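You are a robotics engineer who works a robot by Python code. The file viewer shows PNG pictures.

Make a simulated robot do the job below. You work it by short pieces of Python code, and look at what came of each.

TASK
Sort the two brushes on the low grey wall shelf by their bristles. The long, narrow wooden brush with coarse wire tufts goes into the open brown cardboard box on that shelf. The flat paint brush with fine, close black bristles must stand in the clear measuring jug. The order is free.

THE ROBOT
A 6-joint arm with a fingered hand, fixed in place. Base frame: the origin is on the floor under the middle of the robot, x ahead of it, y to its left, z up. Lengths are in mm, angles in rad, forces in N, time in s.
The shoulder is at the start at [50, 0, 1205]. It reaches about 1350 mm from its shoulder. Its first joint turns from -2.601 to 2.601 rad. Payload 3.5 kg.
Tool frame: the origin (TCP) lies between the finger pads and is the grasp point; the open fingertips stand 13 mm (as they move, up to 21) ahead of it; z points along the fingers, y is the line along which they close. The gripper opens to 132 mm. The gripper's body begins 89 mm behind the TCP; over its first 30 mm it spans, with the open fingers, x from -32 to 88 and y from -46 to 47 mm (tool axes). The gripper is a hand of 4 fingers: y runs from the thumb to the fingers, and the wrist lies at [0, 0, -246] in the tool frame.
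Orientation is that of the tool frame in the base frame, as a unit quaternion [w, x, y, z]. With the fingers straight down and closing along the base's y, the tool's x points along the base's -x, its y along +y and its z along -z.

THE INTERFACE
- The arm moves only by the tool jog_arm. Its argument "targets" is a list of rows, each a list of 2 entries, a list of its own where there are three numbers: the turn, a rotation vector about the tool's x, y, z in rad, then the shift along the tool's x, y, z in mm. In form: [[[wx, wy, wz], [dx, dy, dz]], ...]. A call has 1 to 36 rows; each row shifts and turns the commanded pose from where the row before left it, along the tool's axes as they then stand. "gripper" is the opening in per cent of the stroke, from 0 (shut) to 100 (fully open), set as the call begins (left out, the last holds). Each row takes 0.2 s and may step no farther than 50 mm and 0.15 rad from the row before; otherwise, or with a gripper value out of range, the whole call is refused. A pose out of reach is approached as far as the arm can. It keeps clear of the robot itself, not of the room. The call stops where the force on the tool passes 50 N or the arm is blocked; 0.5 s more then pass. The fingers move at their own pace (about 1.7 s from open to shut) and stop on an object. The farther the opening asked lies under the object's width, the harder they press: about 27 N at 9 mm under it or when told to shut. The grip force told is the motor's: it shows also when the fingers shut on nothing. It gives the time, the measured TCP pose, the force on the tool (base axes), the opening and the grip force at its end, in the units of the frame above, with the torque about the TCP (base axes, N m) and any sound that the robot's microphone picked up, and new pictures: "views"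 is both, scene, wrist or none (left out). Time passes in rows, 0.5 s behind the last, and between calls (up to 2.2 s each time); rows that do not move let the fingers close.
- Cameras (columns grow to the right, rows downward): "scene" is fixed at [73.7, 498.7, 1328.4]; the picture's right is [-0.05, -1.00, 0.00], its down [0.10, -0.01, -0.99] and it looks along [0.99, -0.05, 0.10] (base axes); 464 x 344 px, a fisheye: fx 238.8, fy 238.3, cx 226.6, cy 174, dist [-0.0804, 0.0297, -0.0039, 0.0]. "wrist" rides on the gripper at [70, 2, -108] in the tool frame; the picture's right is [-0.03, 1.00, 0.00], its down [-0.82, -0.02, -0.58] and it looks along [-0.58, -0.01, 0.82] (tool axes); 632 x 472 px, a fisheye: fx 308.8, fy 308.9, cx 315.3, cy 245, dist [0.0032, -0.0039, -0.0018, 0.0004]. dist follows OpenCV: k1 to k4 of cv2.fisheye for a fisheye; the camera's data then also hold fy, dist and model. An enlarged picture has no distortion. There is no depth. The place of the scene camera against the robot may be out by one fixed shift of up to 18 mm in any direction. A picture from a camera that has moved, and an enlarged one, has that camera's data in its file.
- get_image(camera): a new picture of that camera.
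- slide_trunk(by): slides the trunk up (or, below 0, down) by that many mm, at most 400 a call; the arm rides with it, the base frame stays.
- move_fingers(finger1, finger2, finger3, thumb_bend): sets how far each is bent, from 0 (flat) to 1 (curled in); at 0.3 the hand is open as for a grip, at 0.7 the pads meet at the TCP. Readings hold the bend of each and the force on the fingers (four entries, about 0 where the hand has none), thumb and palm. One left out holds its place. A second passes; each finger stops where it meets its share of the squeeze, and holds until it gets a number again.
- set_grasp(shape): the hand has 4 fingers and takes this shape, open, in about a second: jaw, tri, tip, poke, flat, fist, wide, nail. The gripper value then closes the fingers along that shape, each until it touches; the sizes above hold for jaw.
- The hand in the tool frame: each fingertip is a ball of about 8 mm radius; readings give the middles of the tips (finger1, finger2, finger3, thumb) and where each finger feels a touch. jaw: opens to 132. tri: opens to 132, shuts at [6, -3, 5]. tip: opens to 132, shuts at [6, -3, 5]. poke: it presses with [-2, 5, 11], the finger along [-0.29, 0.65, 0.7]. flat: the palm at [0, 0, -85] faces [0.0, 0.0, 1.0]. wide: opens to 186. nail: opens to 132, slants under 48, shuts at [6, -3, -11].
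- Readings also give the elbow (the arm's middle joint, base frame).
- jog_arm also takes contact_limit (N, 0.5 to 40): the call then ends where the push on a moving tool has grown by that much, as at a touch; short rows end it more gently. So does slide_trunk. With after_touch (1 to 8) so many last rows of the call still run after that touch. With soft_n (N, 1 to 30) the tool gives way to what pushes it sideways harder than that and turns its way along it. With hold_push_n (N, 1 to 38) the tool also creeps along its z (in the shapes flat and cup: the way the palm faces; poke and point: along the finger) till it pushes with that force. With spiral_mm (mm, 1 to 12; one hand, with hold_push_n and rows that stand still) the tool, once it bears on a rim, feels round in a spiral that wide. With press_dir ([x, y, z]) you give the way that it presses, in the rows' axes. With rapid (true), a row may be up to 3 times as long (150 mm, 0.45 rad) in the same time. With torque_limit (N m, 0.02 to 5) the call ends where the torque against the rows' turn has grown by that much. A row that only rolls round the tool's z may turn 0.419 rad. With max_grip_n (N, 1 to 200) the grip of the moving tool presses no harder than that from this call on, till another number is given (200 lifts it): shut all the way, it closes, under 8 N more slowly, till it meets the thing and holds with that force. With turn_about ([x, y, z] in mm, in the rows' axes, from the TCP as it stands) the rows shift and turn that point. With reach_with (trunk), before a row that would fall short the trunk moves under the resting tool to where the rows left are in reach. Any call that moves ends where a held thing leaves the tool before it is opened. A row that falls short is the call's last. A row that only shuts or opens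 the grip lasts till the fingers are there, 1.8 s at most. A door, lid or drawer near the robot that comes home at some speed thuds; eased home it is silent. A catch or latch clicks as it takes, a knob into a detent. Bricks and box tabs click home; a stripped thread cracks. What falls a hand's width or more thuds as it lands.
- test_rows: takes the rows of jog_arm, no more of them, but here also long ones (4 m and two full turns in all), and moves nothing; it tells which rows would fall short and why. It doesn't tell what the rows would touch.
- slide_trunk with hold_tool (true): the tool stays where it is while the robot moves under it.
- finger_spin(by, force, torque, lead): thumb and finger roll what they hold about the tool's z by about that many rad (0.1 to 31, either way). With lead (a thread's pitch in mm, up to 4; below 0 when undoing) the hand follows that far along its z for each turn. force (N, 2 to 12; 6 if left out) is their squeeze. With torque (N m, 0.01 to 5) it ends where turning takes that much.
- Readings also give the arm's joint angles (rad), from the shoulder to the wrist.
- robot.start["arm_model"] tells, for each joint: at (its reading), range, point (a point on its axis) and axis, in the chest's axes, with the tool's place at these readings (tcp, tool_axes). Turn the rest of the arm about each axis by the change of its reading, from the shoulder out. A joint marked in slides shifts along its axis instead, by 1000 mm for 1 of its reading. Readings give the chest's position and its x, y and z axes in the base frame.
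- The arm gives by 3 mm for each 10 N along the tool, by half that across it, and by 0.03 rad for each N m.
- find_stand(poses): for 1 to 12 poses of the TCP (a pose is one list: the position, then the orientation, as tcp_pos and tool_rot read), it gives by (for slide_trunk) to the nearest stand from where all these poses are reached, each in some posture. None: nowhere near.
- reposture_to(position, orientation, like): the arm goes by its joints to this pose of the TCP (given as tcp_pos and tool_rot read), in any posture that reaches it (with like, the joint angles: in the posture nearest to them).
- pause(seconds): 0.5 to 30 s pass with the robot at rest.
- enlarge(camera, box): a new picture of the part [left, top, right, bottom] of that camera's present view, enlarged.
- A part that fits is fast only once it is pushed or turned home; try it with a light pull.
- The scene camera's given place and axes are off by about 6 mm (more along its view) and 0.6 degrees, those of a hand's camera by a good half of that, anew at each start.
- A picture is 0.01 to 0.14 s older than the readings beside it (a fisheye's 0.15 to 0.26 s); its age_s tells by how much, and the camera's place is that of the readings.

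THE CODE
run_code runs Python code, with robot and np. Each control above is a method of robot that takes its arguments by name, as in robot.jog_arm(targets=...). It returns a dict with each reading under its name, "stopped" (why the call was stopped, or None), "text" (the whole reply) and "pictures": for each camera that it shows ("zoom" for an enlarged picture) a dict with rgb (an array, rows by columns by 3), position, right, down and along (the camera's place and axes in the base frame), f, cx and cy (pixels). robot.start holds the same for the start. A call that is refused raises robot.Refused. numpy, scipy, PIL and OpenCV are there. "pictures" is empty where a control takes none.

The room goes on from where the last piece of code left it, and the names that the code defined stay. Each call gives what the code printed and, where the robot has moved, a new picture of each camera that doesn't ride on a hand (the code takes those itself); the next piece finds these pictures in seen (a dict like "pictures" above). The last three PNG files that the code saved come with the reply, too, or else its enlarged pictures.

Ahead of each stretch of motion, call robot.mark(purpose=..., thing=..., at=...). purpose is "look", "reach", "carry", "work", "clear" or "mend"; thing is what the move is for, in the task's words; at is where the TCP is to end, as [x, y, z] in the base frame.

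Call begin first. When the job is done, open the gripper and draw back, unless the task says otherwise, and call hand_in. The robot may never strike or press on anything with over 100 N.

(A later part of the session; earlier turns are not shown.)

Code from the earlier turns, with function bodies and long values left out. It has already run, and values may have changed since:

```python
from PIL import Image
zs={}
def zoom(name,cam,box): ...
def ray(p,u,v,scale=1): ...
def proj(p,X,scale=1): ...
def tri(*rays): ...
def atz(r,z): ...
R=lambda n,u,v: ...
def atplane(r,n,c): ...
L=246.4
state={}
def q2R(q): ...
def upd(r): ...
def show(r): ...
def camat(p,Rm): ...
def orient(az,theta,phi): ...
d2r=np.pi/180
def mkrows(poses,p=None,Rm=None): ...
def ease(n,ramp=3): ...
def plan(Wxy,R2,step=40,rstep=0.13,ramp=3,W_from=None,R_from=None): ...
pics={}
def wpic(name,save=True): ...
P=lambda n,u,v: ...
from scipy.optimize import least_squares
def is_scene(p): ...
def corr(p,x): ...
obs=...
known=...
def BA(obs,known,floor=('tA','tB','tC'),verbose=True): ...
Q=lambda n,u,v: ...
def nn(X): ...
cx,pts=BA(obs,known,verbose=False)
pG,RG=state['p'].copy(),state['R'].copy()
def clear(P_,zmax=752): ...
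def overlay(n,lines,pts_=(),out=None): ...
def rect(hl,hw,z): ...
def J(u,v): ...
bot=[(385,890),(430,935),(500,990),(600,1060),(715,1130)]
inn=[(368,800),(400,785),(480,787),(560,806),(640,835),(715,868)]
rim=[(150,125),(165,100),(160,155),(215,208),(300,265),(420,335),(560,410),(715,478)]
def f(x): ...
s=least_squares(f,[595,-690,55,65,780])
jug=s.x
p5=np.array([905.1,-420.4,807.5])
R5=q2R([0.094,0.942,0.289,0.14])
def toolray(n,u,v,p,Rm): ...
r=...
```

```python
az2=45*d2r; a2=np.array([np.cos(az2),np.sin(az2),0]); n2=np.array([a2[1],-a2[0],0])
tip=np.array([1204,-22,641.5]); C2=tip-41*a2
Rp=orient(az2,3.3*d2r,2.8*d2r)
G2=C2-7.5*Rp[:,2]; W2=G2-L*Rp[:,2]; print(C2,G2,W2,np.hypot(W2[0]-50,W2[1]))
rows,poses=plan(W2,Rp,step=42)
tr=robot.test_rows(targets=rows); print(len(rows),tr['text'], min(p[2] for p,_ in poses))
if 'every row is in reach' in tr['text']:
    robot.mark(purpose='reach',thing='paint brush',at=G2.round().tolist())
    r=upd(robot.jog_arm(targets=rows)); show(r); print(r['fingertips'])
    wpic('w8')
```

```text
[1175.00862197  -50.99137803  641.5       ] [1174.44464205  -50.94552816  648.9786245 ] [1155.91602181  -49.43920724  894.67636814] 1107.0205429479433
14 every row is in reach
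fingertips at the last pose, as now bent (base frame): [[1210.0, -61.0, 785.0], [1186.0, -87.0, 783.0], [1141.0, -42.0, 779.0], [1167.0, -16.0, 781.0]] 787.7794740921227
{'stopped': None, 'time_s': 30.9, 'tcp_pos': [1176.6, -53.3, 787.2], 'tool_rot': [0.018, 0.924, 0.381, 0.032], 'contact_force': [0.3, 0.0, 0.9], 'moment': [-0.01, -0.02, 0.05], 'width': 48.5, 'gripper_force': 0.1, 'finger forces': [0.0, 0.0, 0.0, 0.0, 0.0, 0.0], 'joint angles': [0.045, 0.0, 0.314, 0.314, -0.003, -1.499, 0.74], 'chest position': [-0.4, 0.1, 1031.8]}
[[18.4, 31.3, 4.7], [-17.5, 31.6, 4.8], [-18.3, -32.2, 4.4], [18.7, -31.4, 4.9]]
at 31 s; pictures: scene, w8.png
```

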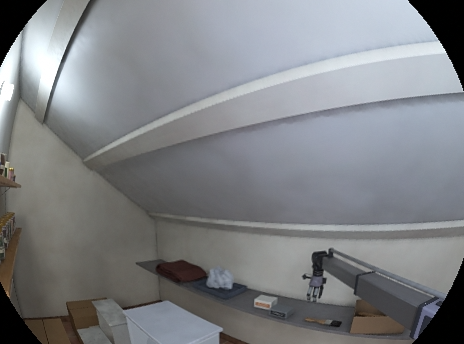

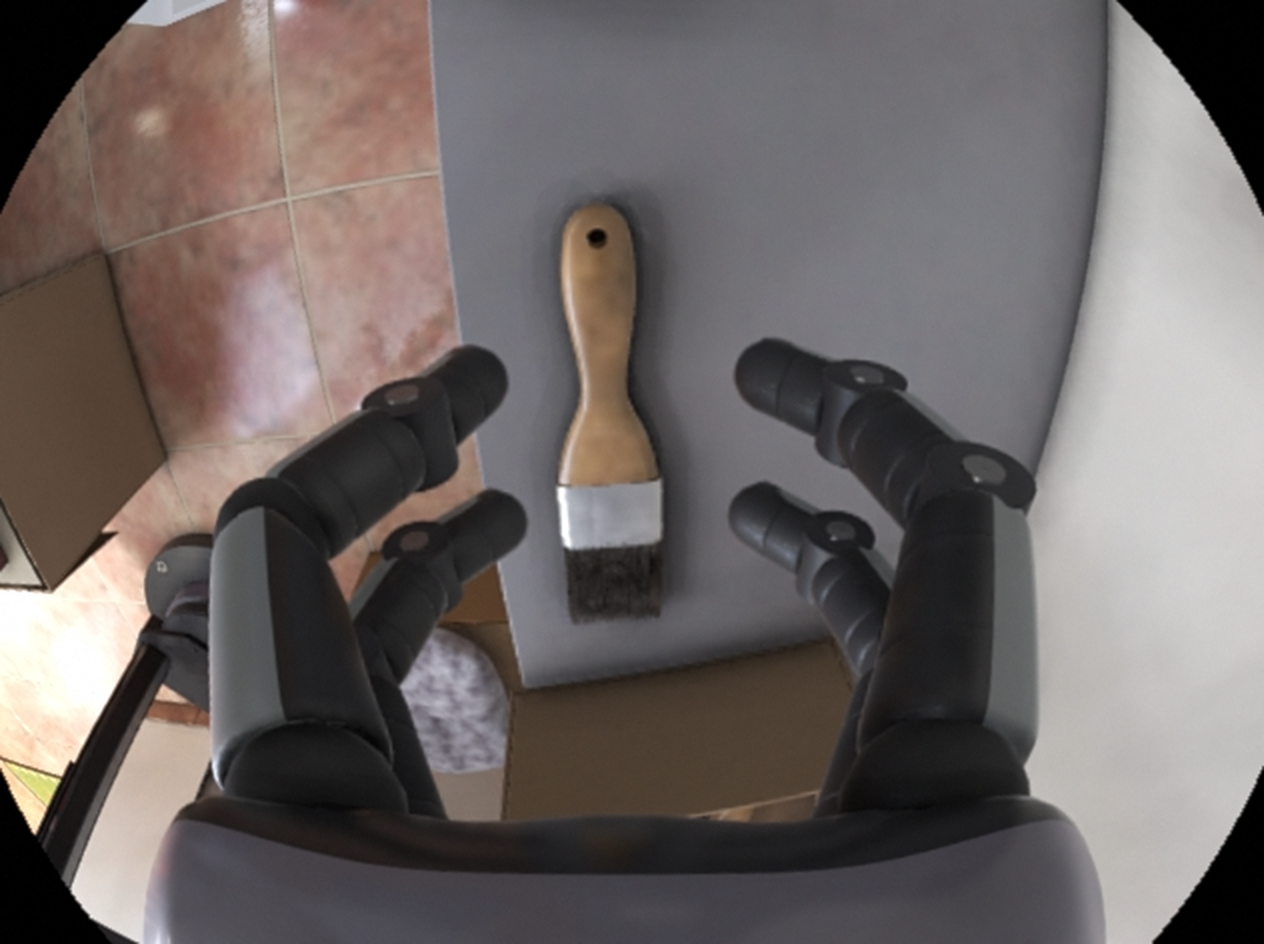

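```python
obs['phole'].append(('w8',597,238)); obs['tB'].append(('w8',288,198))
zoom('z19','wrist',[240,90,370,220]); pics['z19']=zs['z19']
cx,pts=BA(obs,known,verbose=False); print(cx.round(1),pts['phole'].round(1))
for f_ in np.array(state['r']['fingertips']):
    X=state['p']+state['R']@f_; print('tip off',((X-C2)@n2).round(1),'along',((X-C2)@a2).round(1),'z',X[2].round(1))
for l,r_ in [((562,240),(632,240)),((561,280),(636,280)),((570,330),(633,330)),((580,385),(627,385)),((557,486),(661,480)),((563,548),(663,542)),((597,203),(597,203)),((574,623),(660,616))]:
    A=atz(Q('w8',*l),642);B=atz(Q('w8',*r_),642); M=(A+B)/2
    print('edges',((A-C2)@n2).round(1),((B-C2)@n2).round(1),'mid',((M-C2)@n2).round(1),'along',((M-C2)@a2).round(1))
```

```text
z19 {'position': array([1219.7,   -3.4,  898.7]), 'right': array([ 0.6868, -0.7248,  0.0552]), 'down': array([-0.6317, -0.5574,  0.5387]), 'along': array([-0.3596, -0.4049, -0.8406]), 'f': 1318.4, 'cx': 366.5, 'cy': 739.0, 'age_s': 0.252} (632, 632, 3)
[  7.7 -14.6  -2.6   3.7   4.6  -3.9   1.3   2.3  -4.8   5.4   1.9   5.9] [1193.5  -31.2  650.5]
tip off 34.3 along 17.9 z 785.2
tip off 34.5 along -17.9 z 783.4
tip off -29.2 along -18.4 z 780.1
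tip off -28.3 along 18.5 z 781.4
edges -15.4 13.8 mid -0.8 along 24.1
edges -17.0 14.9 mid -1.1 along 6.5
edges -14.6 13.0 mid -0.8 along -16.3
edges -12.0 9.5 mid -1.3 along -42.8
edges -27.3 24.7 mid -1.3 along -95.5
edges -27.9 25.6 mid -1.2 along -134.5
edges -0.1 -0.1 mid -0.1 along 39.9
edges -26.9 23.9 mid -1.5 along -190.1
at 31 s; pictures: z19.png
```

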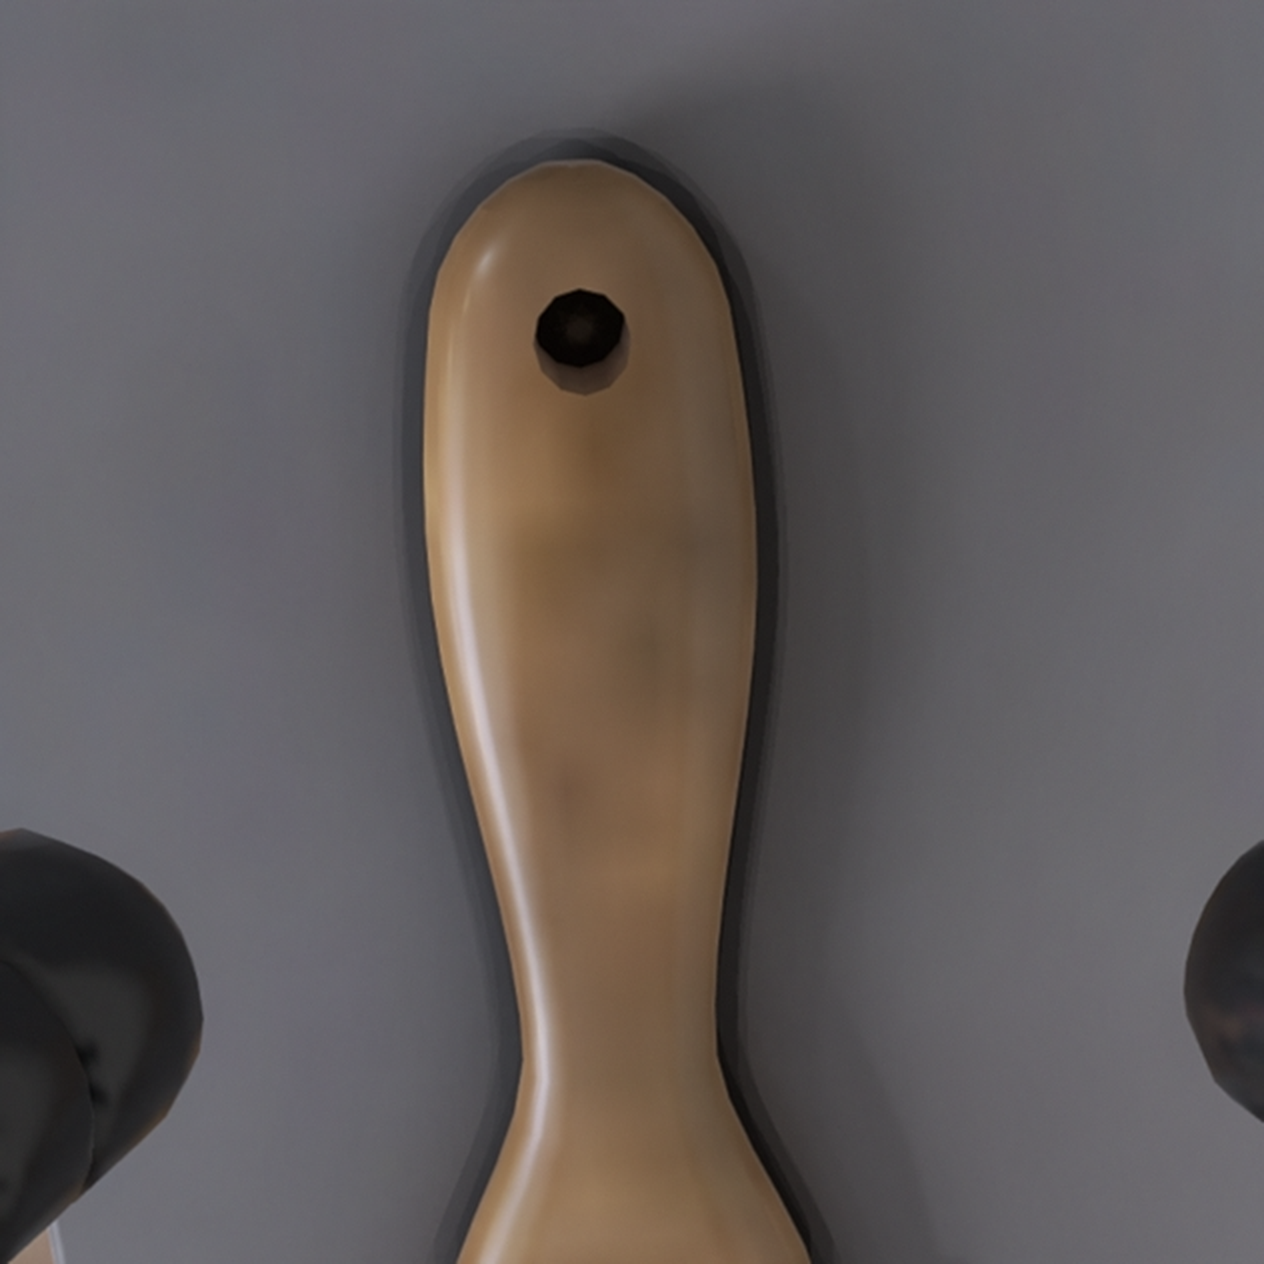

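```python
Rp=orient(az2,2.4*d2r,2.8*d2r)
rows=mkrows([(state['W']+L*Rp[:,2],Rp)]); print(np.round(rows,3))
r=upd(robot.jog_arm(targets=rows)); show(r)
r=upd(robot.slide_trunk(by=-122)); show(r)
if r['stopped'] is None:
    r=upd(robot.slide_trunk(by=-(state['p'][2]-645.5),contact_limit=2.5)); show(r); print(r.get('touch'))
for f_ in np.array(state['r']['fingertips']):
    X=state['p']+state['R']@f_; print('tip off',((X-C2)@n2).round(1),'along',((X-C2)@a2).round(1),'z',X[2].round(1))
wpic('w9')
zoom('z20','scene',[300,300,344,340]); pics['z20']=zs['z20']
```

```text
[[[ 0.016  0.004 -0.004]
  [ 0.878 -3.937 -0.033]]]
{'stopped': None, 'time_s': 31.6, 'tcp_pos': [1173.4, -48.2, 786.2], 'tool_rot': [0.008, 0.922, 0.387, 0.032], 'contact_force': [0.9, -0.3, -0.9], 'moment': [0.0, -0.01, -0.02], 'width': 48.5, 'gripper_force': 0.1, 'finger forces': [0.0, 0.0, 0.0, 0.0, 0.0, 0.0], 'joint angles': [0.045, 0.0, 0.314, 0.314, 0.01, -1.508, 0.733], 'chest position': [-0.3, -0.0, 1031.8]}
{'stopped': None, 'time_s': 33.5, 'tcp_pos': [1173.7, -48.8, 665.6], 'tool_rot': [0.008, 0.922, 0.387, 0.032], 'contact_force': [0.5, 0.1, -0.3], 'moment': [-0.01, 0.02, 0.01], 'width': 48.5, 'gripper_force': 0.1, 'finger forces': [0.1, 0.0, 0.1, 0.0, 0.2, 0.0], 'joint angles': [0.045, 0.0, 0.314, 0.314, 0.01, -1.506, 0.731], 'chest position': [-0.2, 0.7, 909.3]}
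{'stopped': 'the force on the tool changed by as much as was asked; the commanded pose is now the measured one', 'time_s': 35.2, 'tcp_pos': [1173.4, -48.3, 651.8], 'tool_rot': [0.008, 0.922, 0.386, 0.03], 'contact_force': [-0.3, 0.5, 4.2], 'moment': [0.0, 0.14, -0.03], 'width': 48.3, 'gripper_force': 0.1, 'finger forces': [0.0, 0.0, 4.2, 0.1, 0.0, 0.0], 'joint angles': [0.045, 0.0, 0.314, 0.314, 0.01, -1.511, 0.733], 'chest position': [0.4, -0.9, 896.3]}
[None, None, [-23.0, -30.4, 13.8], None]
tip off 28.3 along 19.6 z 649.2
tip off 28.9 along -16.3 z 647.3
tip off -34.1 along -17.6 z 644.8
tip off -34.4 along 19.5 z 646.6
z20 {'position': array([  73.7,  498.7, 1328.4]), 'right': array([-0.0536, -0.9986,  0.    ]), 'down': array([ 0.1032, -0.0055, -0.9946]), 'along': array([ 0.9932, -0.0533,  0.1033]), 'f': 1188.9, 'cx': -413.1, 'cy': -748.0, 'age_s': 0.246} (464, 464, 3)
at 35 s; pictures: scene, w9.png, z20.png
```

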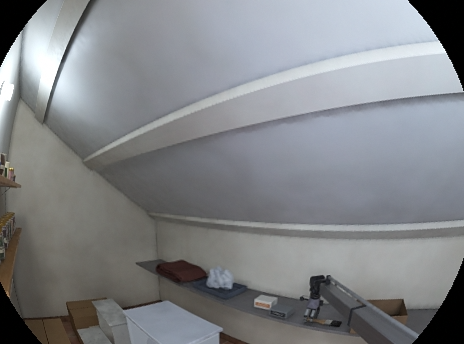

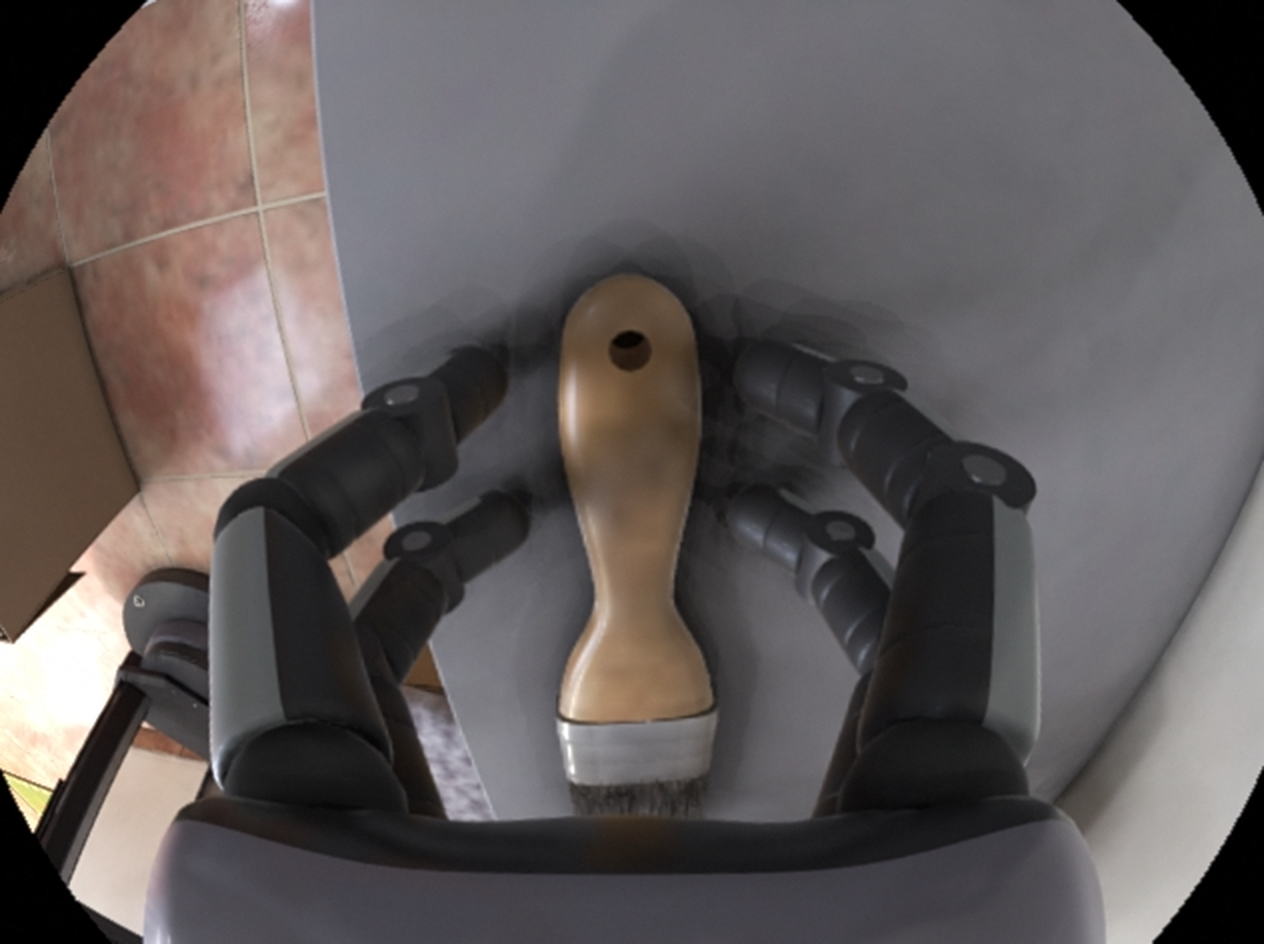

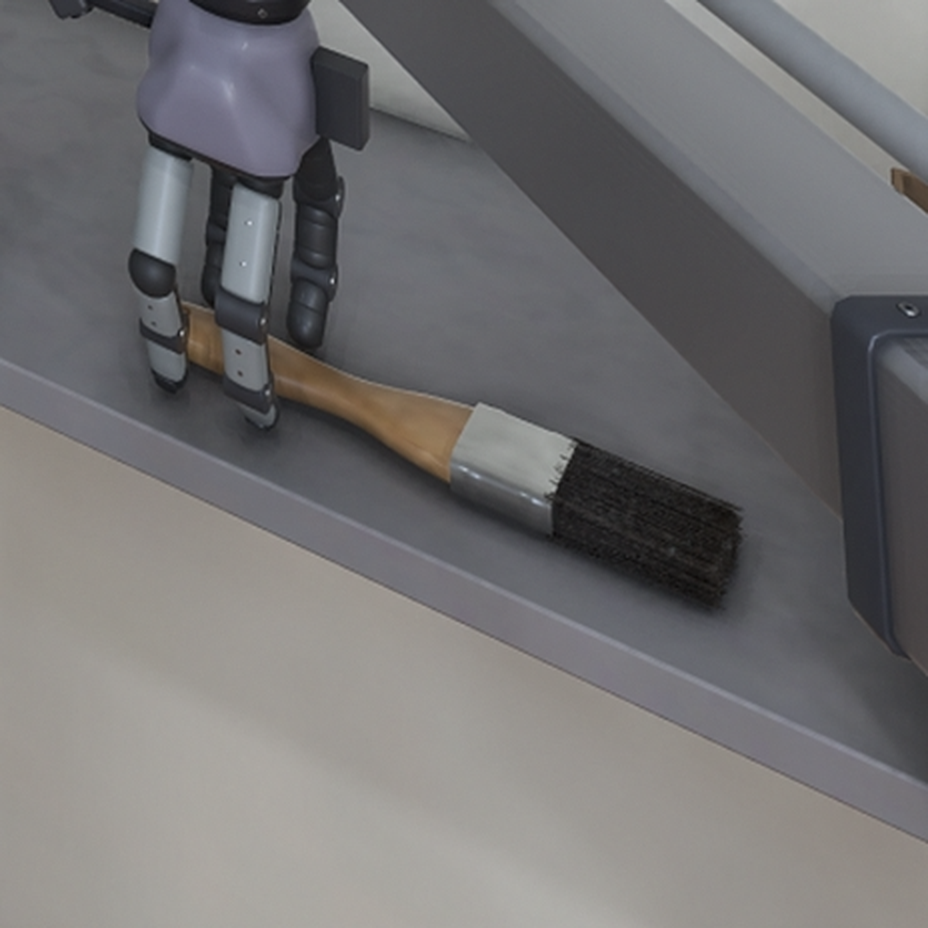

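```python
r=upd(robot.jog_arm(targets=[[[0,0,0],[0,0,0]]],gripper=0,max_grip_n=18)); print(r['text'])
wpic('w10')
zoom('z21','scene',[300,300,344,340]); pics['z21']=zs['z21']
pG2,RG2=state['p'].copy(),state['R'].copy()
```

```text
time_s: 36.7
tcp_pos: [1172.0, -47.4, 652.0]
tool_rot: [0.008, 0.922, 0.386, 0.029]
contact_force: [-2.0, 1.4, 4.4]
mean force: [-0.75, 0.98, 4.04]
moment: [0.01, 0.17, -0.07]
width: 25.4
gripper_force: 1.2
shape: jaw
bend: [0.61, 0.62, 0.62, 0.62]
finger forces: [0.3, 0.4, 4.9, 0.0, 0.3, 0.1]
fingertips: [[18.2, 22.8, 5.1], [-18.0, 21.5, 5.9], [-17.7, -19.9, 4.7], [18.9, -22.3, 6.4]]
touch: [-, -, [-22.7, -19.2, 14.4], -]
joint angles: [0.045, 0.0, 0.314, 0.314, 0.01, -1.511, 0.733]
elbow: [1056.5, -49.0, 898.8]
joints allow a turn about the tool's z of: [2.269, -3.665]
trunk travel left (down, up): [-562.0, 408.0]
chest position: [0.3, -0.9, 896.3]
chest axes: [[1.0, 0.0, 0.0005], [0.0, 1.0, -0.0001], [-0.0005, 0.0001, 1.0]]
z21 {'position': array([  73.7,  498.7, 1328.4]), 'right': array([-0.0536, -0.9986,  0.    ]), 'down': array([ 0.1032, -0.0055, -0.9946]), 'along': array([ 0.9932, -0.0533,  0.1033]), 'f': 1188.9, 'cx': -413.1, 'cy': -748.0, 'age_s': 0.25} (464, 464, 3)
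at 37 s; pictures: scene, w10.png, z21.png
```

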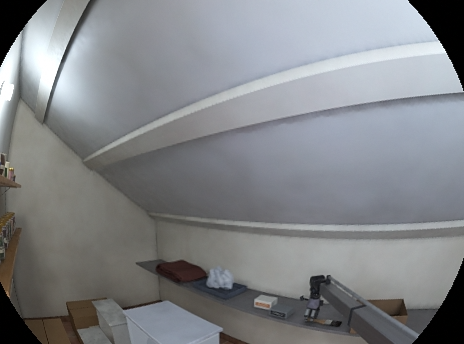

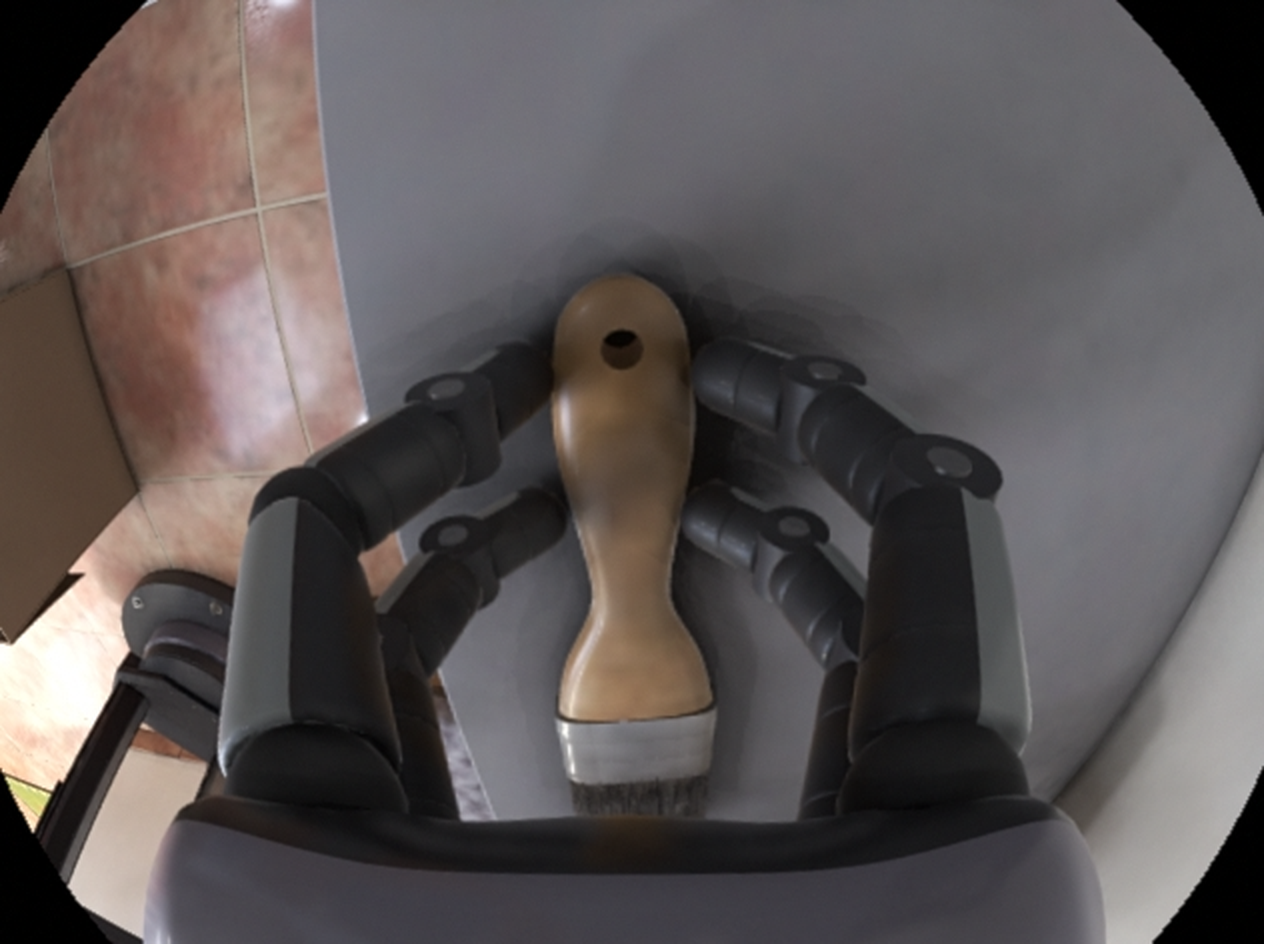

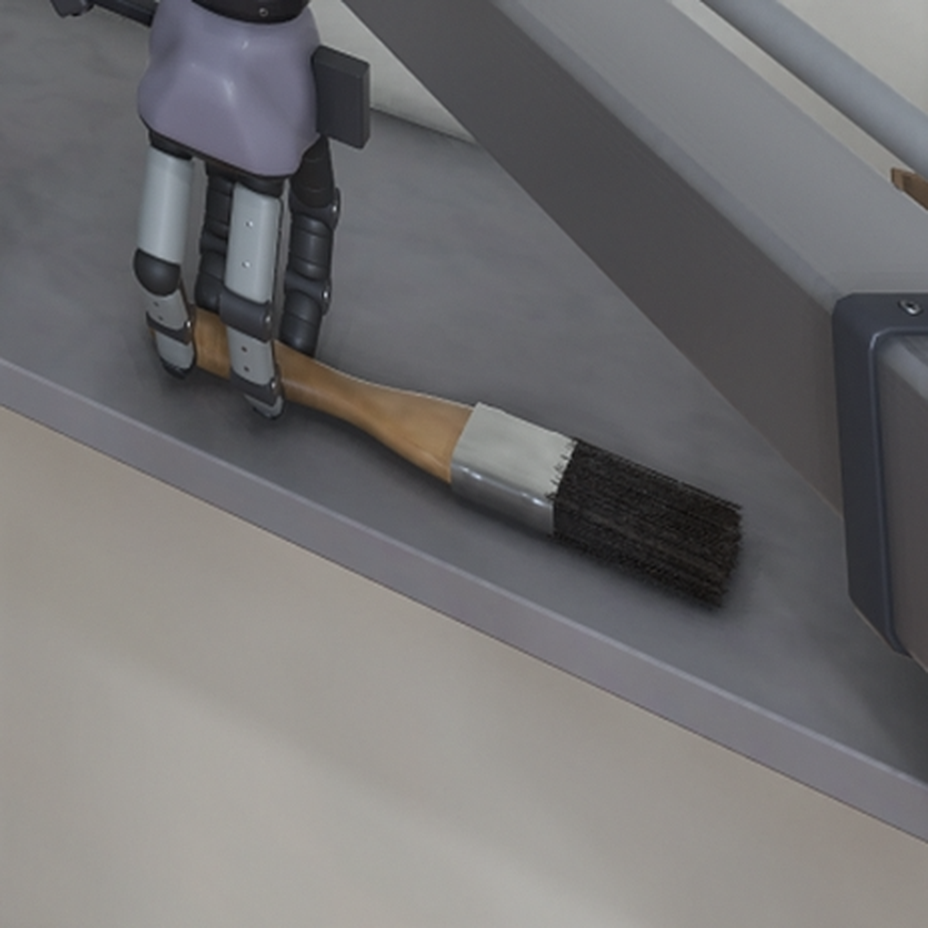

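```python
r=upd(robot.pause(seconds=0.6)); print(r['text'])
```

```text
time_s: 37.3
tcp_pos: [1173.0, -48.4, 651.2]
tool_rot: [0.009, 0.922, 0.386, 0.032]
contact_force: [0.5, 0.7, 2.9]
mean force: [-0.61, 0.99, 3.91]
moment: [0.02, -0.04, 0.01]
width: 24.2
gripper_force: 15.5
shape: jaw
bend: [0.65, 0.64, 0.65, 0.63]
finger forces: [13.1, 14.8, 16.1, 0.0, 13.6, 0.0]
fingertips: [[18.4, 16.9, 5.3], [-18.5, 18.9, 5.0], [-18.7, -17.7, 4.7], [18.3, -18.2, 4.0]]
touch: [[16.2, 14.3, 7.4], [-18.2, 13.9, 5.9], [-17.8, -12.8, 5.1], [17.8, -13.8, 5.4]]
joint angles: [0.045, 0.0, 0.314, 0.314, 0.01, -1.508, 0.733]
elbow: [1060.5, -47.7, 897.7]
trunk travel left (down, up): [-562.0, 408.0]
chest position: [0.4, -1.0, 896.2]
chest axes: [[1.0, 0.0, 0.0004], [0.0, 1.0, 0.0], [-0.0004, 0.0, 1.0]]
at 37 s; pictures: scene
```

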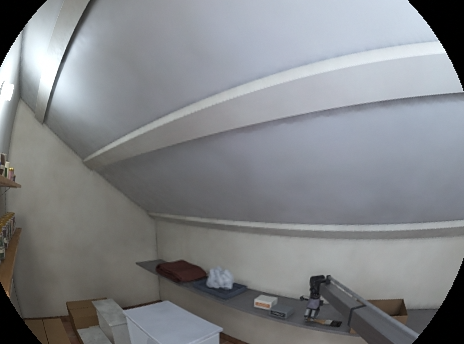

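```python
cf=atz(Q('z7',552,800),0); ug=(cf[0]+cf[1])/np.sqrt(2); print('corner',cf,nn(cf))
for q in [(565,476),(535,457),(535,449),(310,302),(260,274),(260,262)]:
    X=atplane(Q('z7',*q),[0.7071,0.7071,0],ug+12); print(q,'n',nn(X),'z',X[2])
pG2,RG2=state['p'].copy(),state['R'].copy()
robot.mark(purpose='carry',thing='paint brush',at=[650,-675,812])
r=upd(robot.slide_trunk(by=194)); print(r['text'])
wpic('w11')
zoom('z22','scene',[290,260,350,330]); pics['z22']=zs['z22']
```

```text
corner [2865.3 1177.7    0. ] 1193.3
(565, 476) n 1205.5 z 1075.3
(535, 457) n 1087.1 z 1147.9
(535, 449) n 1086.0 z 1175.1
(310, 302) n 379.5 z 1616.2
(260, 274) n 256.7 z 1680.7
(260, 262) n 254.4 z 1713.4
time_s: 40.0
tcp_pos: [1174.0, -48.5, 844.0]
tool_rot: [0.009, 0.922, 0.386, 0.032]
contact_force: [1.0, 0.1, -0.1]
moment: [-0.01, -0.02, -0.03]
width: 22.0
gripper_force: 17.9
shape: jaw
bend: [0.64, 0.65, 0.66, 0.63]
finger forces: [14.2, 13.8, 13.6, 0.1, 13.8, 0.0]
fingertips: [[18.0, 18.2, 4.6], [-17.6, 16.2, 5.8], [-18.3, -15.9, 4.3], [18.2, -16.0, 3.3]]
touch: [[14.9, 15.9, 11.8], [-15.8, 13.4, 11.3], [-18.3, -11.2, 5.9], [16.1, -11.9, 5.4]]
joint angles: [0.045, 0.0, 0.314, 0.314, 0.01, -1.506, 0.731]
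elbow: [1057.2, -46.2, 1090.3]
trunk travel left (down, up): [-756.0, 214.0]
chest position: [0.7, 0.2, 1091.1]
chest axes: [[1.0, 0.0, -0.0002], [0.0, 1.0, 0.0], [0.0002, 0.0, 1.0]]
z22 {'position': array([  73.7,  498.7, 1328.4]), 'right': array([-0.0536, -0.9986,  0.    ]), 'down': array([ 0.1032, -0.0055, -0.9946]), 'along': array([ 0.9932, -0.0533,  0.1033]), 'f': 852.7, 'cx': -207.6, 'cy': -336.4, 'age_s': 0.241} (464, 464, 3)
at 40 s; pictures: scene, w11.png, z22.png
```

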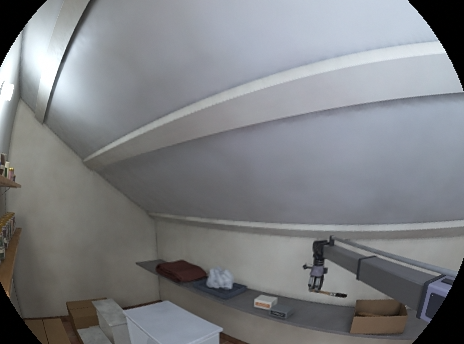

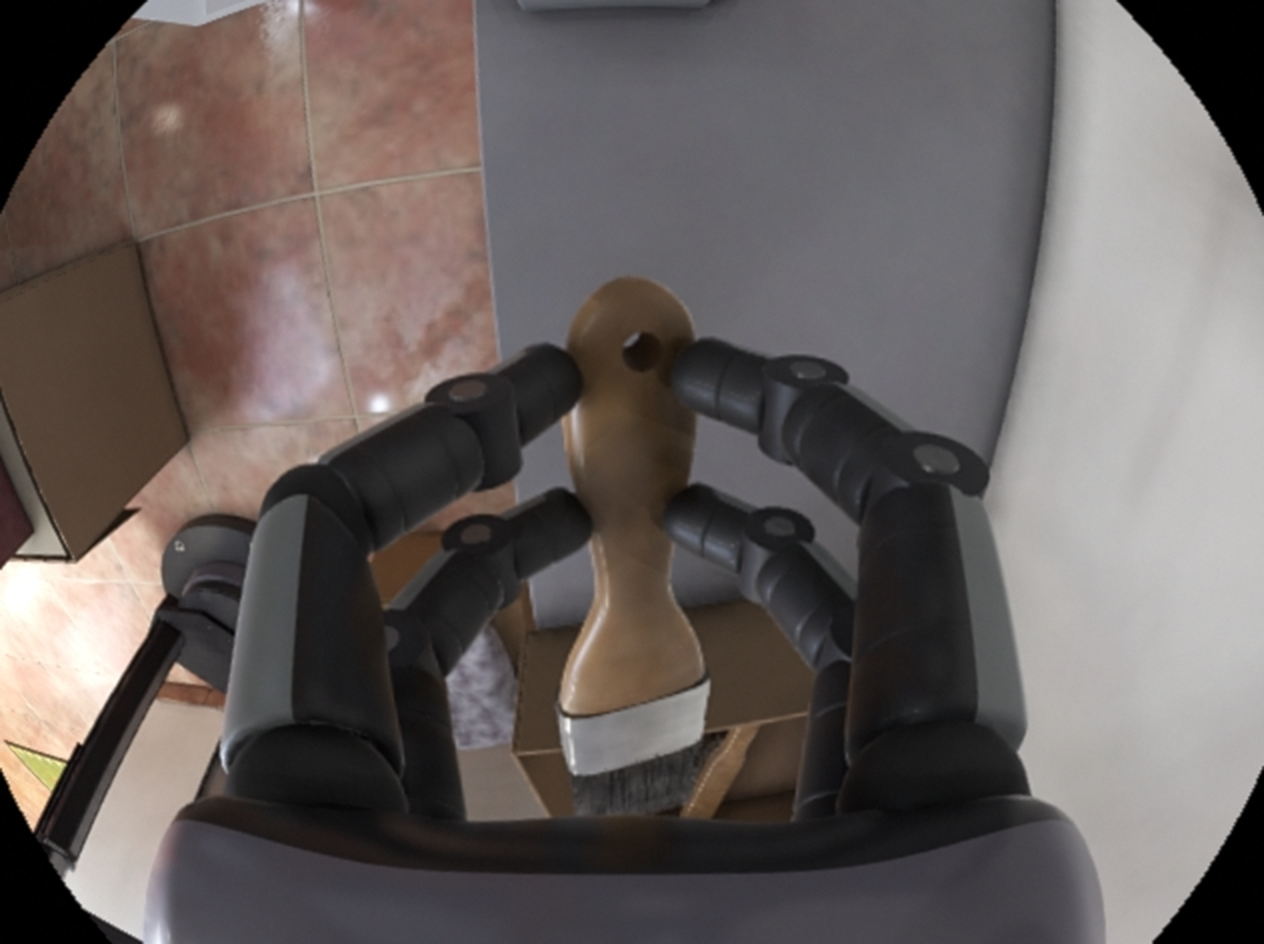

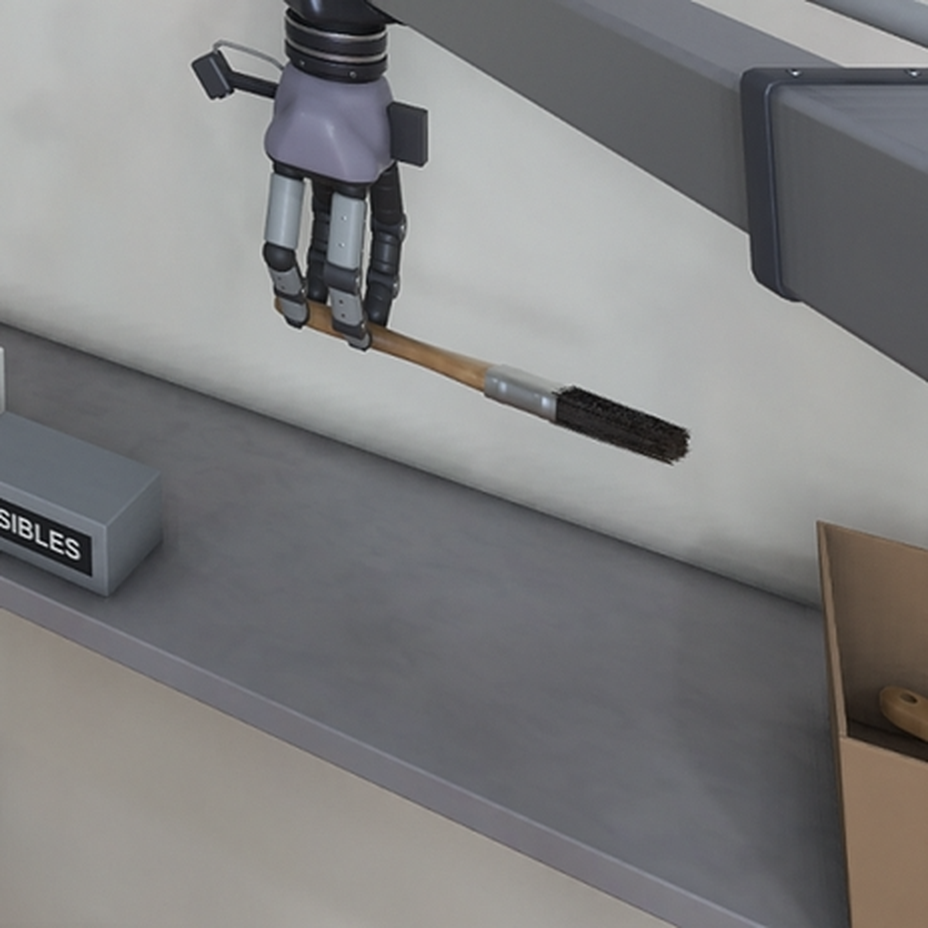

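```python
r=robot.get_image(camera='wrist'); print(r['text'])
pics['w12']=r['pictures']['wrist']
zoom('z23','wrist',[240,125,400,415]); pics['z23']=zs['z23']
A=pics['w11']['rgb'][120:420,240:400];B=pics['w12']['rgb'][120:420,240:400];A0=pics['w10']['rgb'][120:420,240:400]
D=np.clip(np.abs(A.astype(int)-B)*5,0,255).astype(np.uint8)
Image.fromarray(np.hstack([A0,A,B,D])).resize((1280,600),Image.LANCZOS).save('cmp.png')
```

```text
taken
z23 {'position': array([1217. ,   -1.3,  956.2]), 'right': array([ 0.693 , -0.7198,  0.0392]), 'down': array([-0.6233, -0.5709,  0.5343]), 'along': array([-0.3623, -0.3947, -0.8444]), 'f': 600.7, 'cx': 304.7, 'cy': 252.4, 'age_s': 0.23} (632, 632, 3)
at 40 s; pictures: z23.png, cmp.png
```

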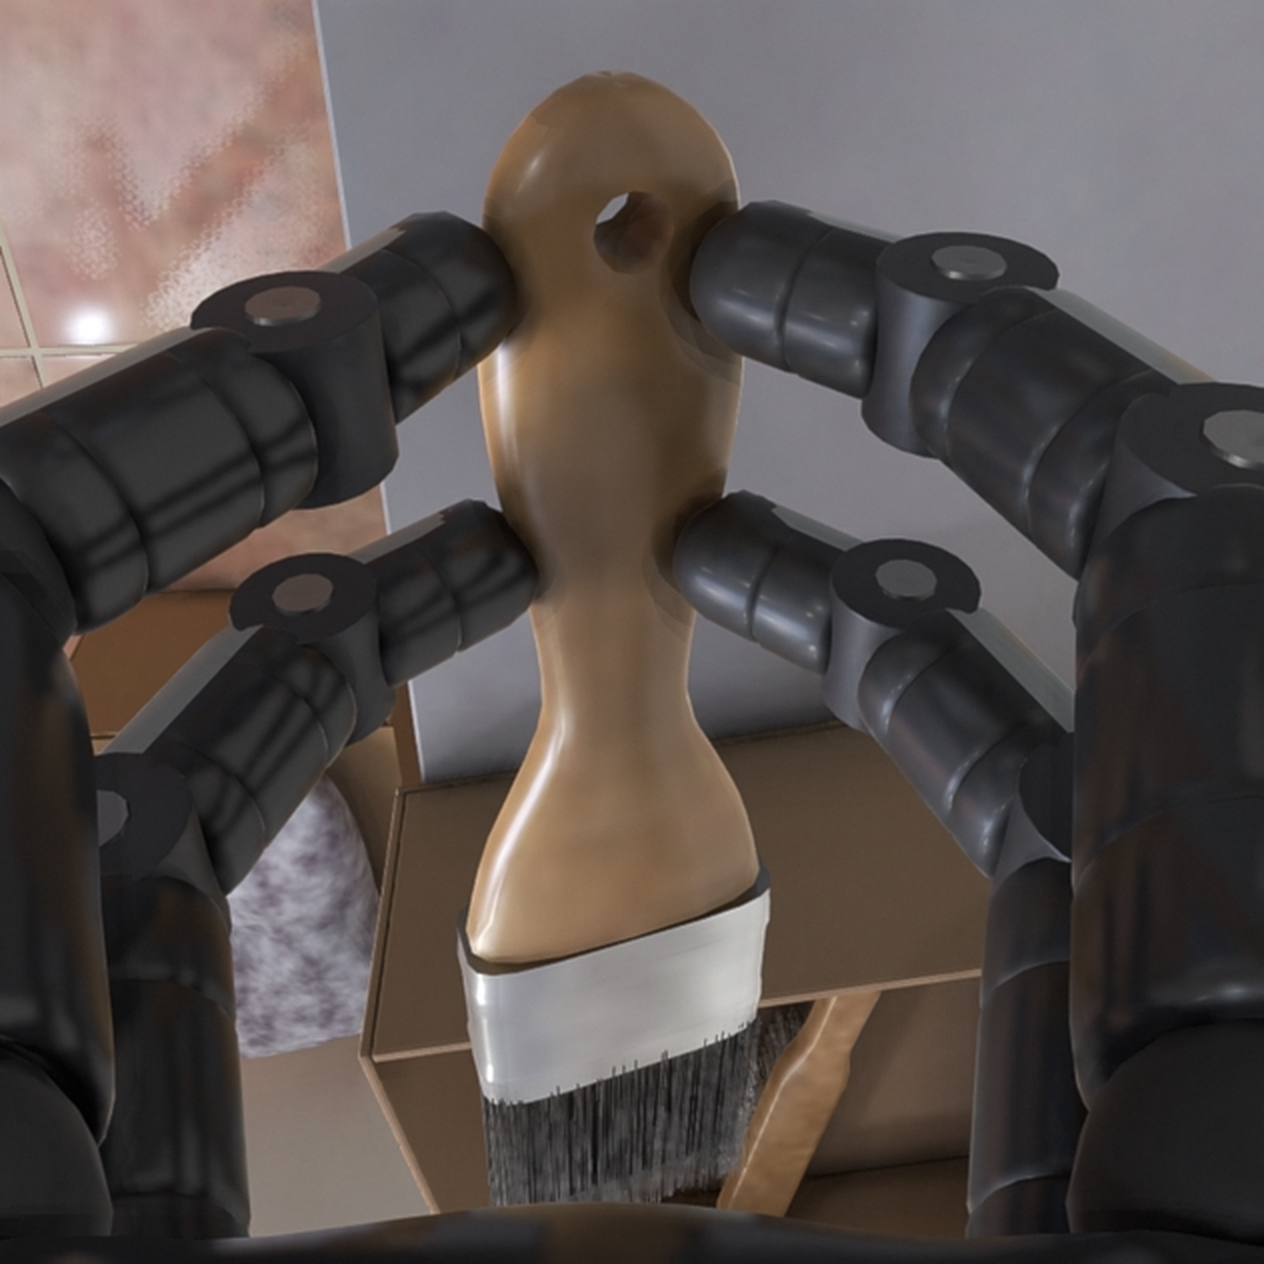

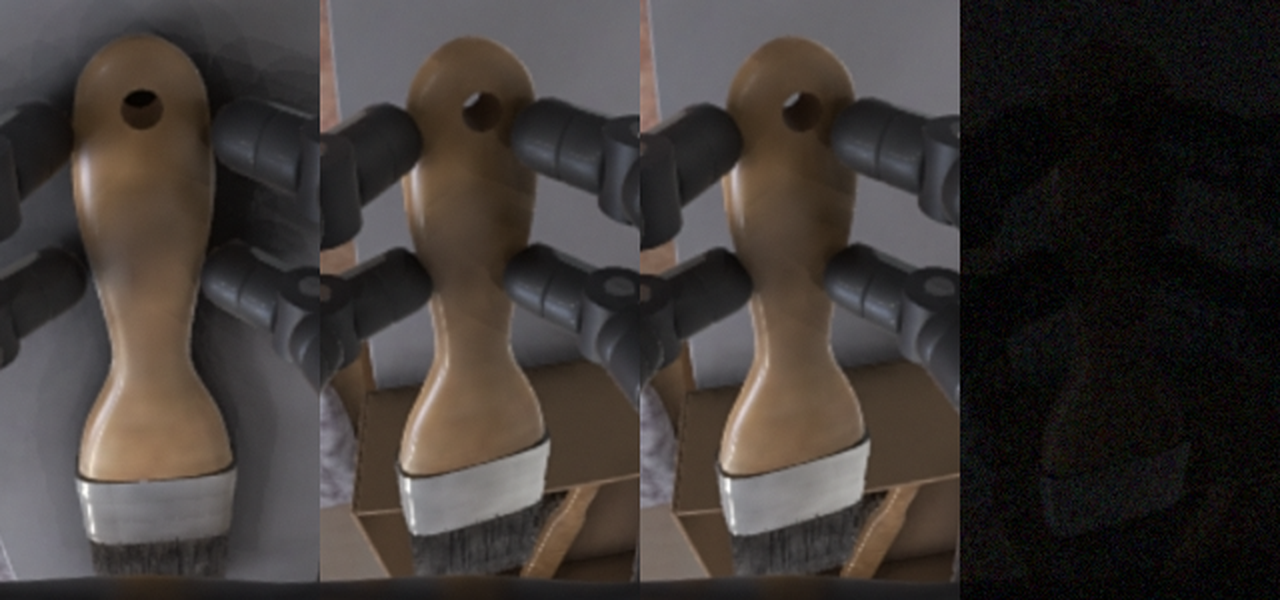

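```python
r=upd(robot.pause(seconds=0.5)); print(r['time_s'],r['width'],r['fingertips'],r['touch'],r['finger forces'])
zoom('z24','wrist',[240,125,400,415]); pics['z24']=zs['z24']
A=pics['z23']['rgb'][:,200:430];B=pics['z24']['rgb'][:,200:430]
D=np.clip(np.abs(A.astype(int)-B)*4,0,255).astype(np.uint8)
Image.fromarray(np.hstack([A,B,D])).resize((1380,1264),Image.LANCZOS).save('cmp.png')
```

```text
40.5 22.0 [[18.0, 18.2, 4.6], [-17.6, 16.2, 5.8], [-18.3, -15.9, 4.3], [18.2, -16.0, 3.3]] [[14.0, 16.4, 11.7], [-16.1, 13.2, 11.3], [-18.2, -11.7, 6.1], [16.8, -12.2, 5.6]] [14.2, 13.8, 13.7, 0.0, 13.9, 0.0]
z24 {'position': array([1216.9,   -1.3,  956.3]), 'right': array([ 0.693 , -0.7198,  0.0395]), 'down': array([-0.6236, -0.571 ,  0.5339]), 'along': array([-0.3619, -0.3947, -0.8446]), 'f': 600.7, 'cx': 304.7, 'cy': 252.4, 'age_s': 0.241} (632, 632, 3)
at 40 s; pictures: scene, z24.png, cmp.png
```

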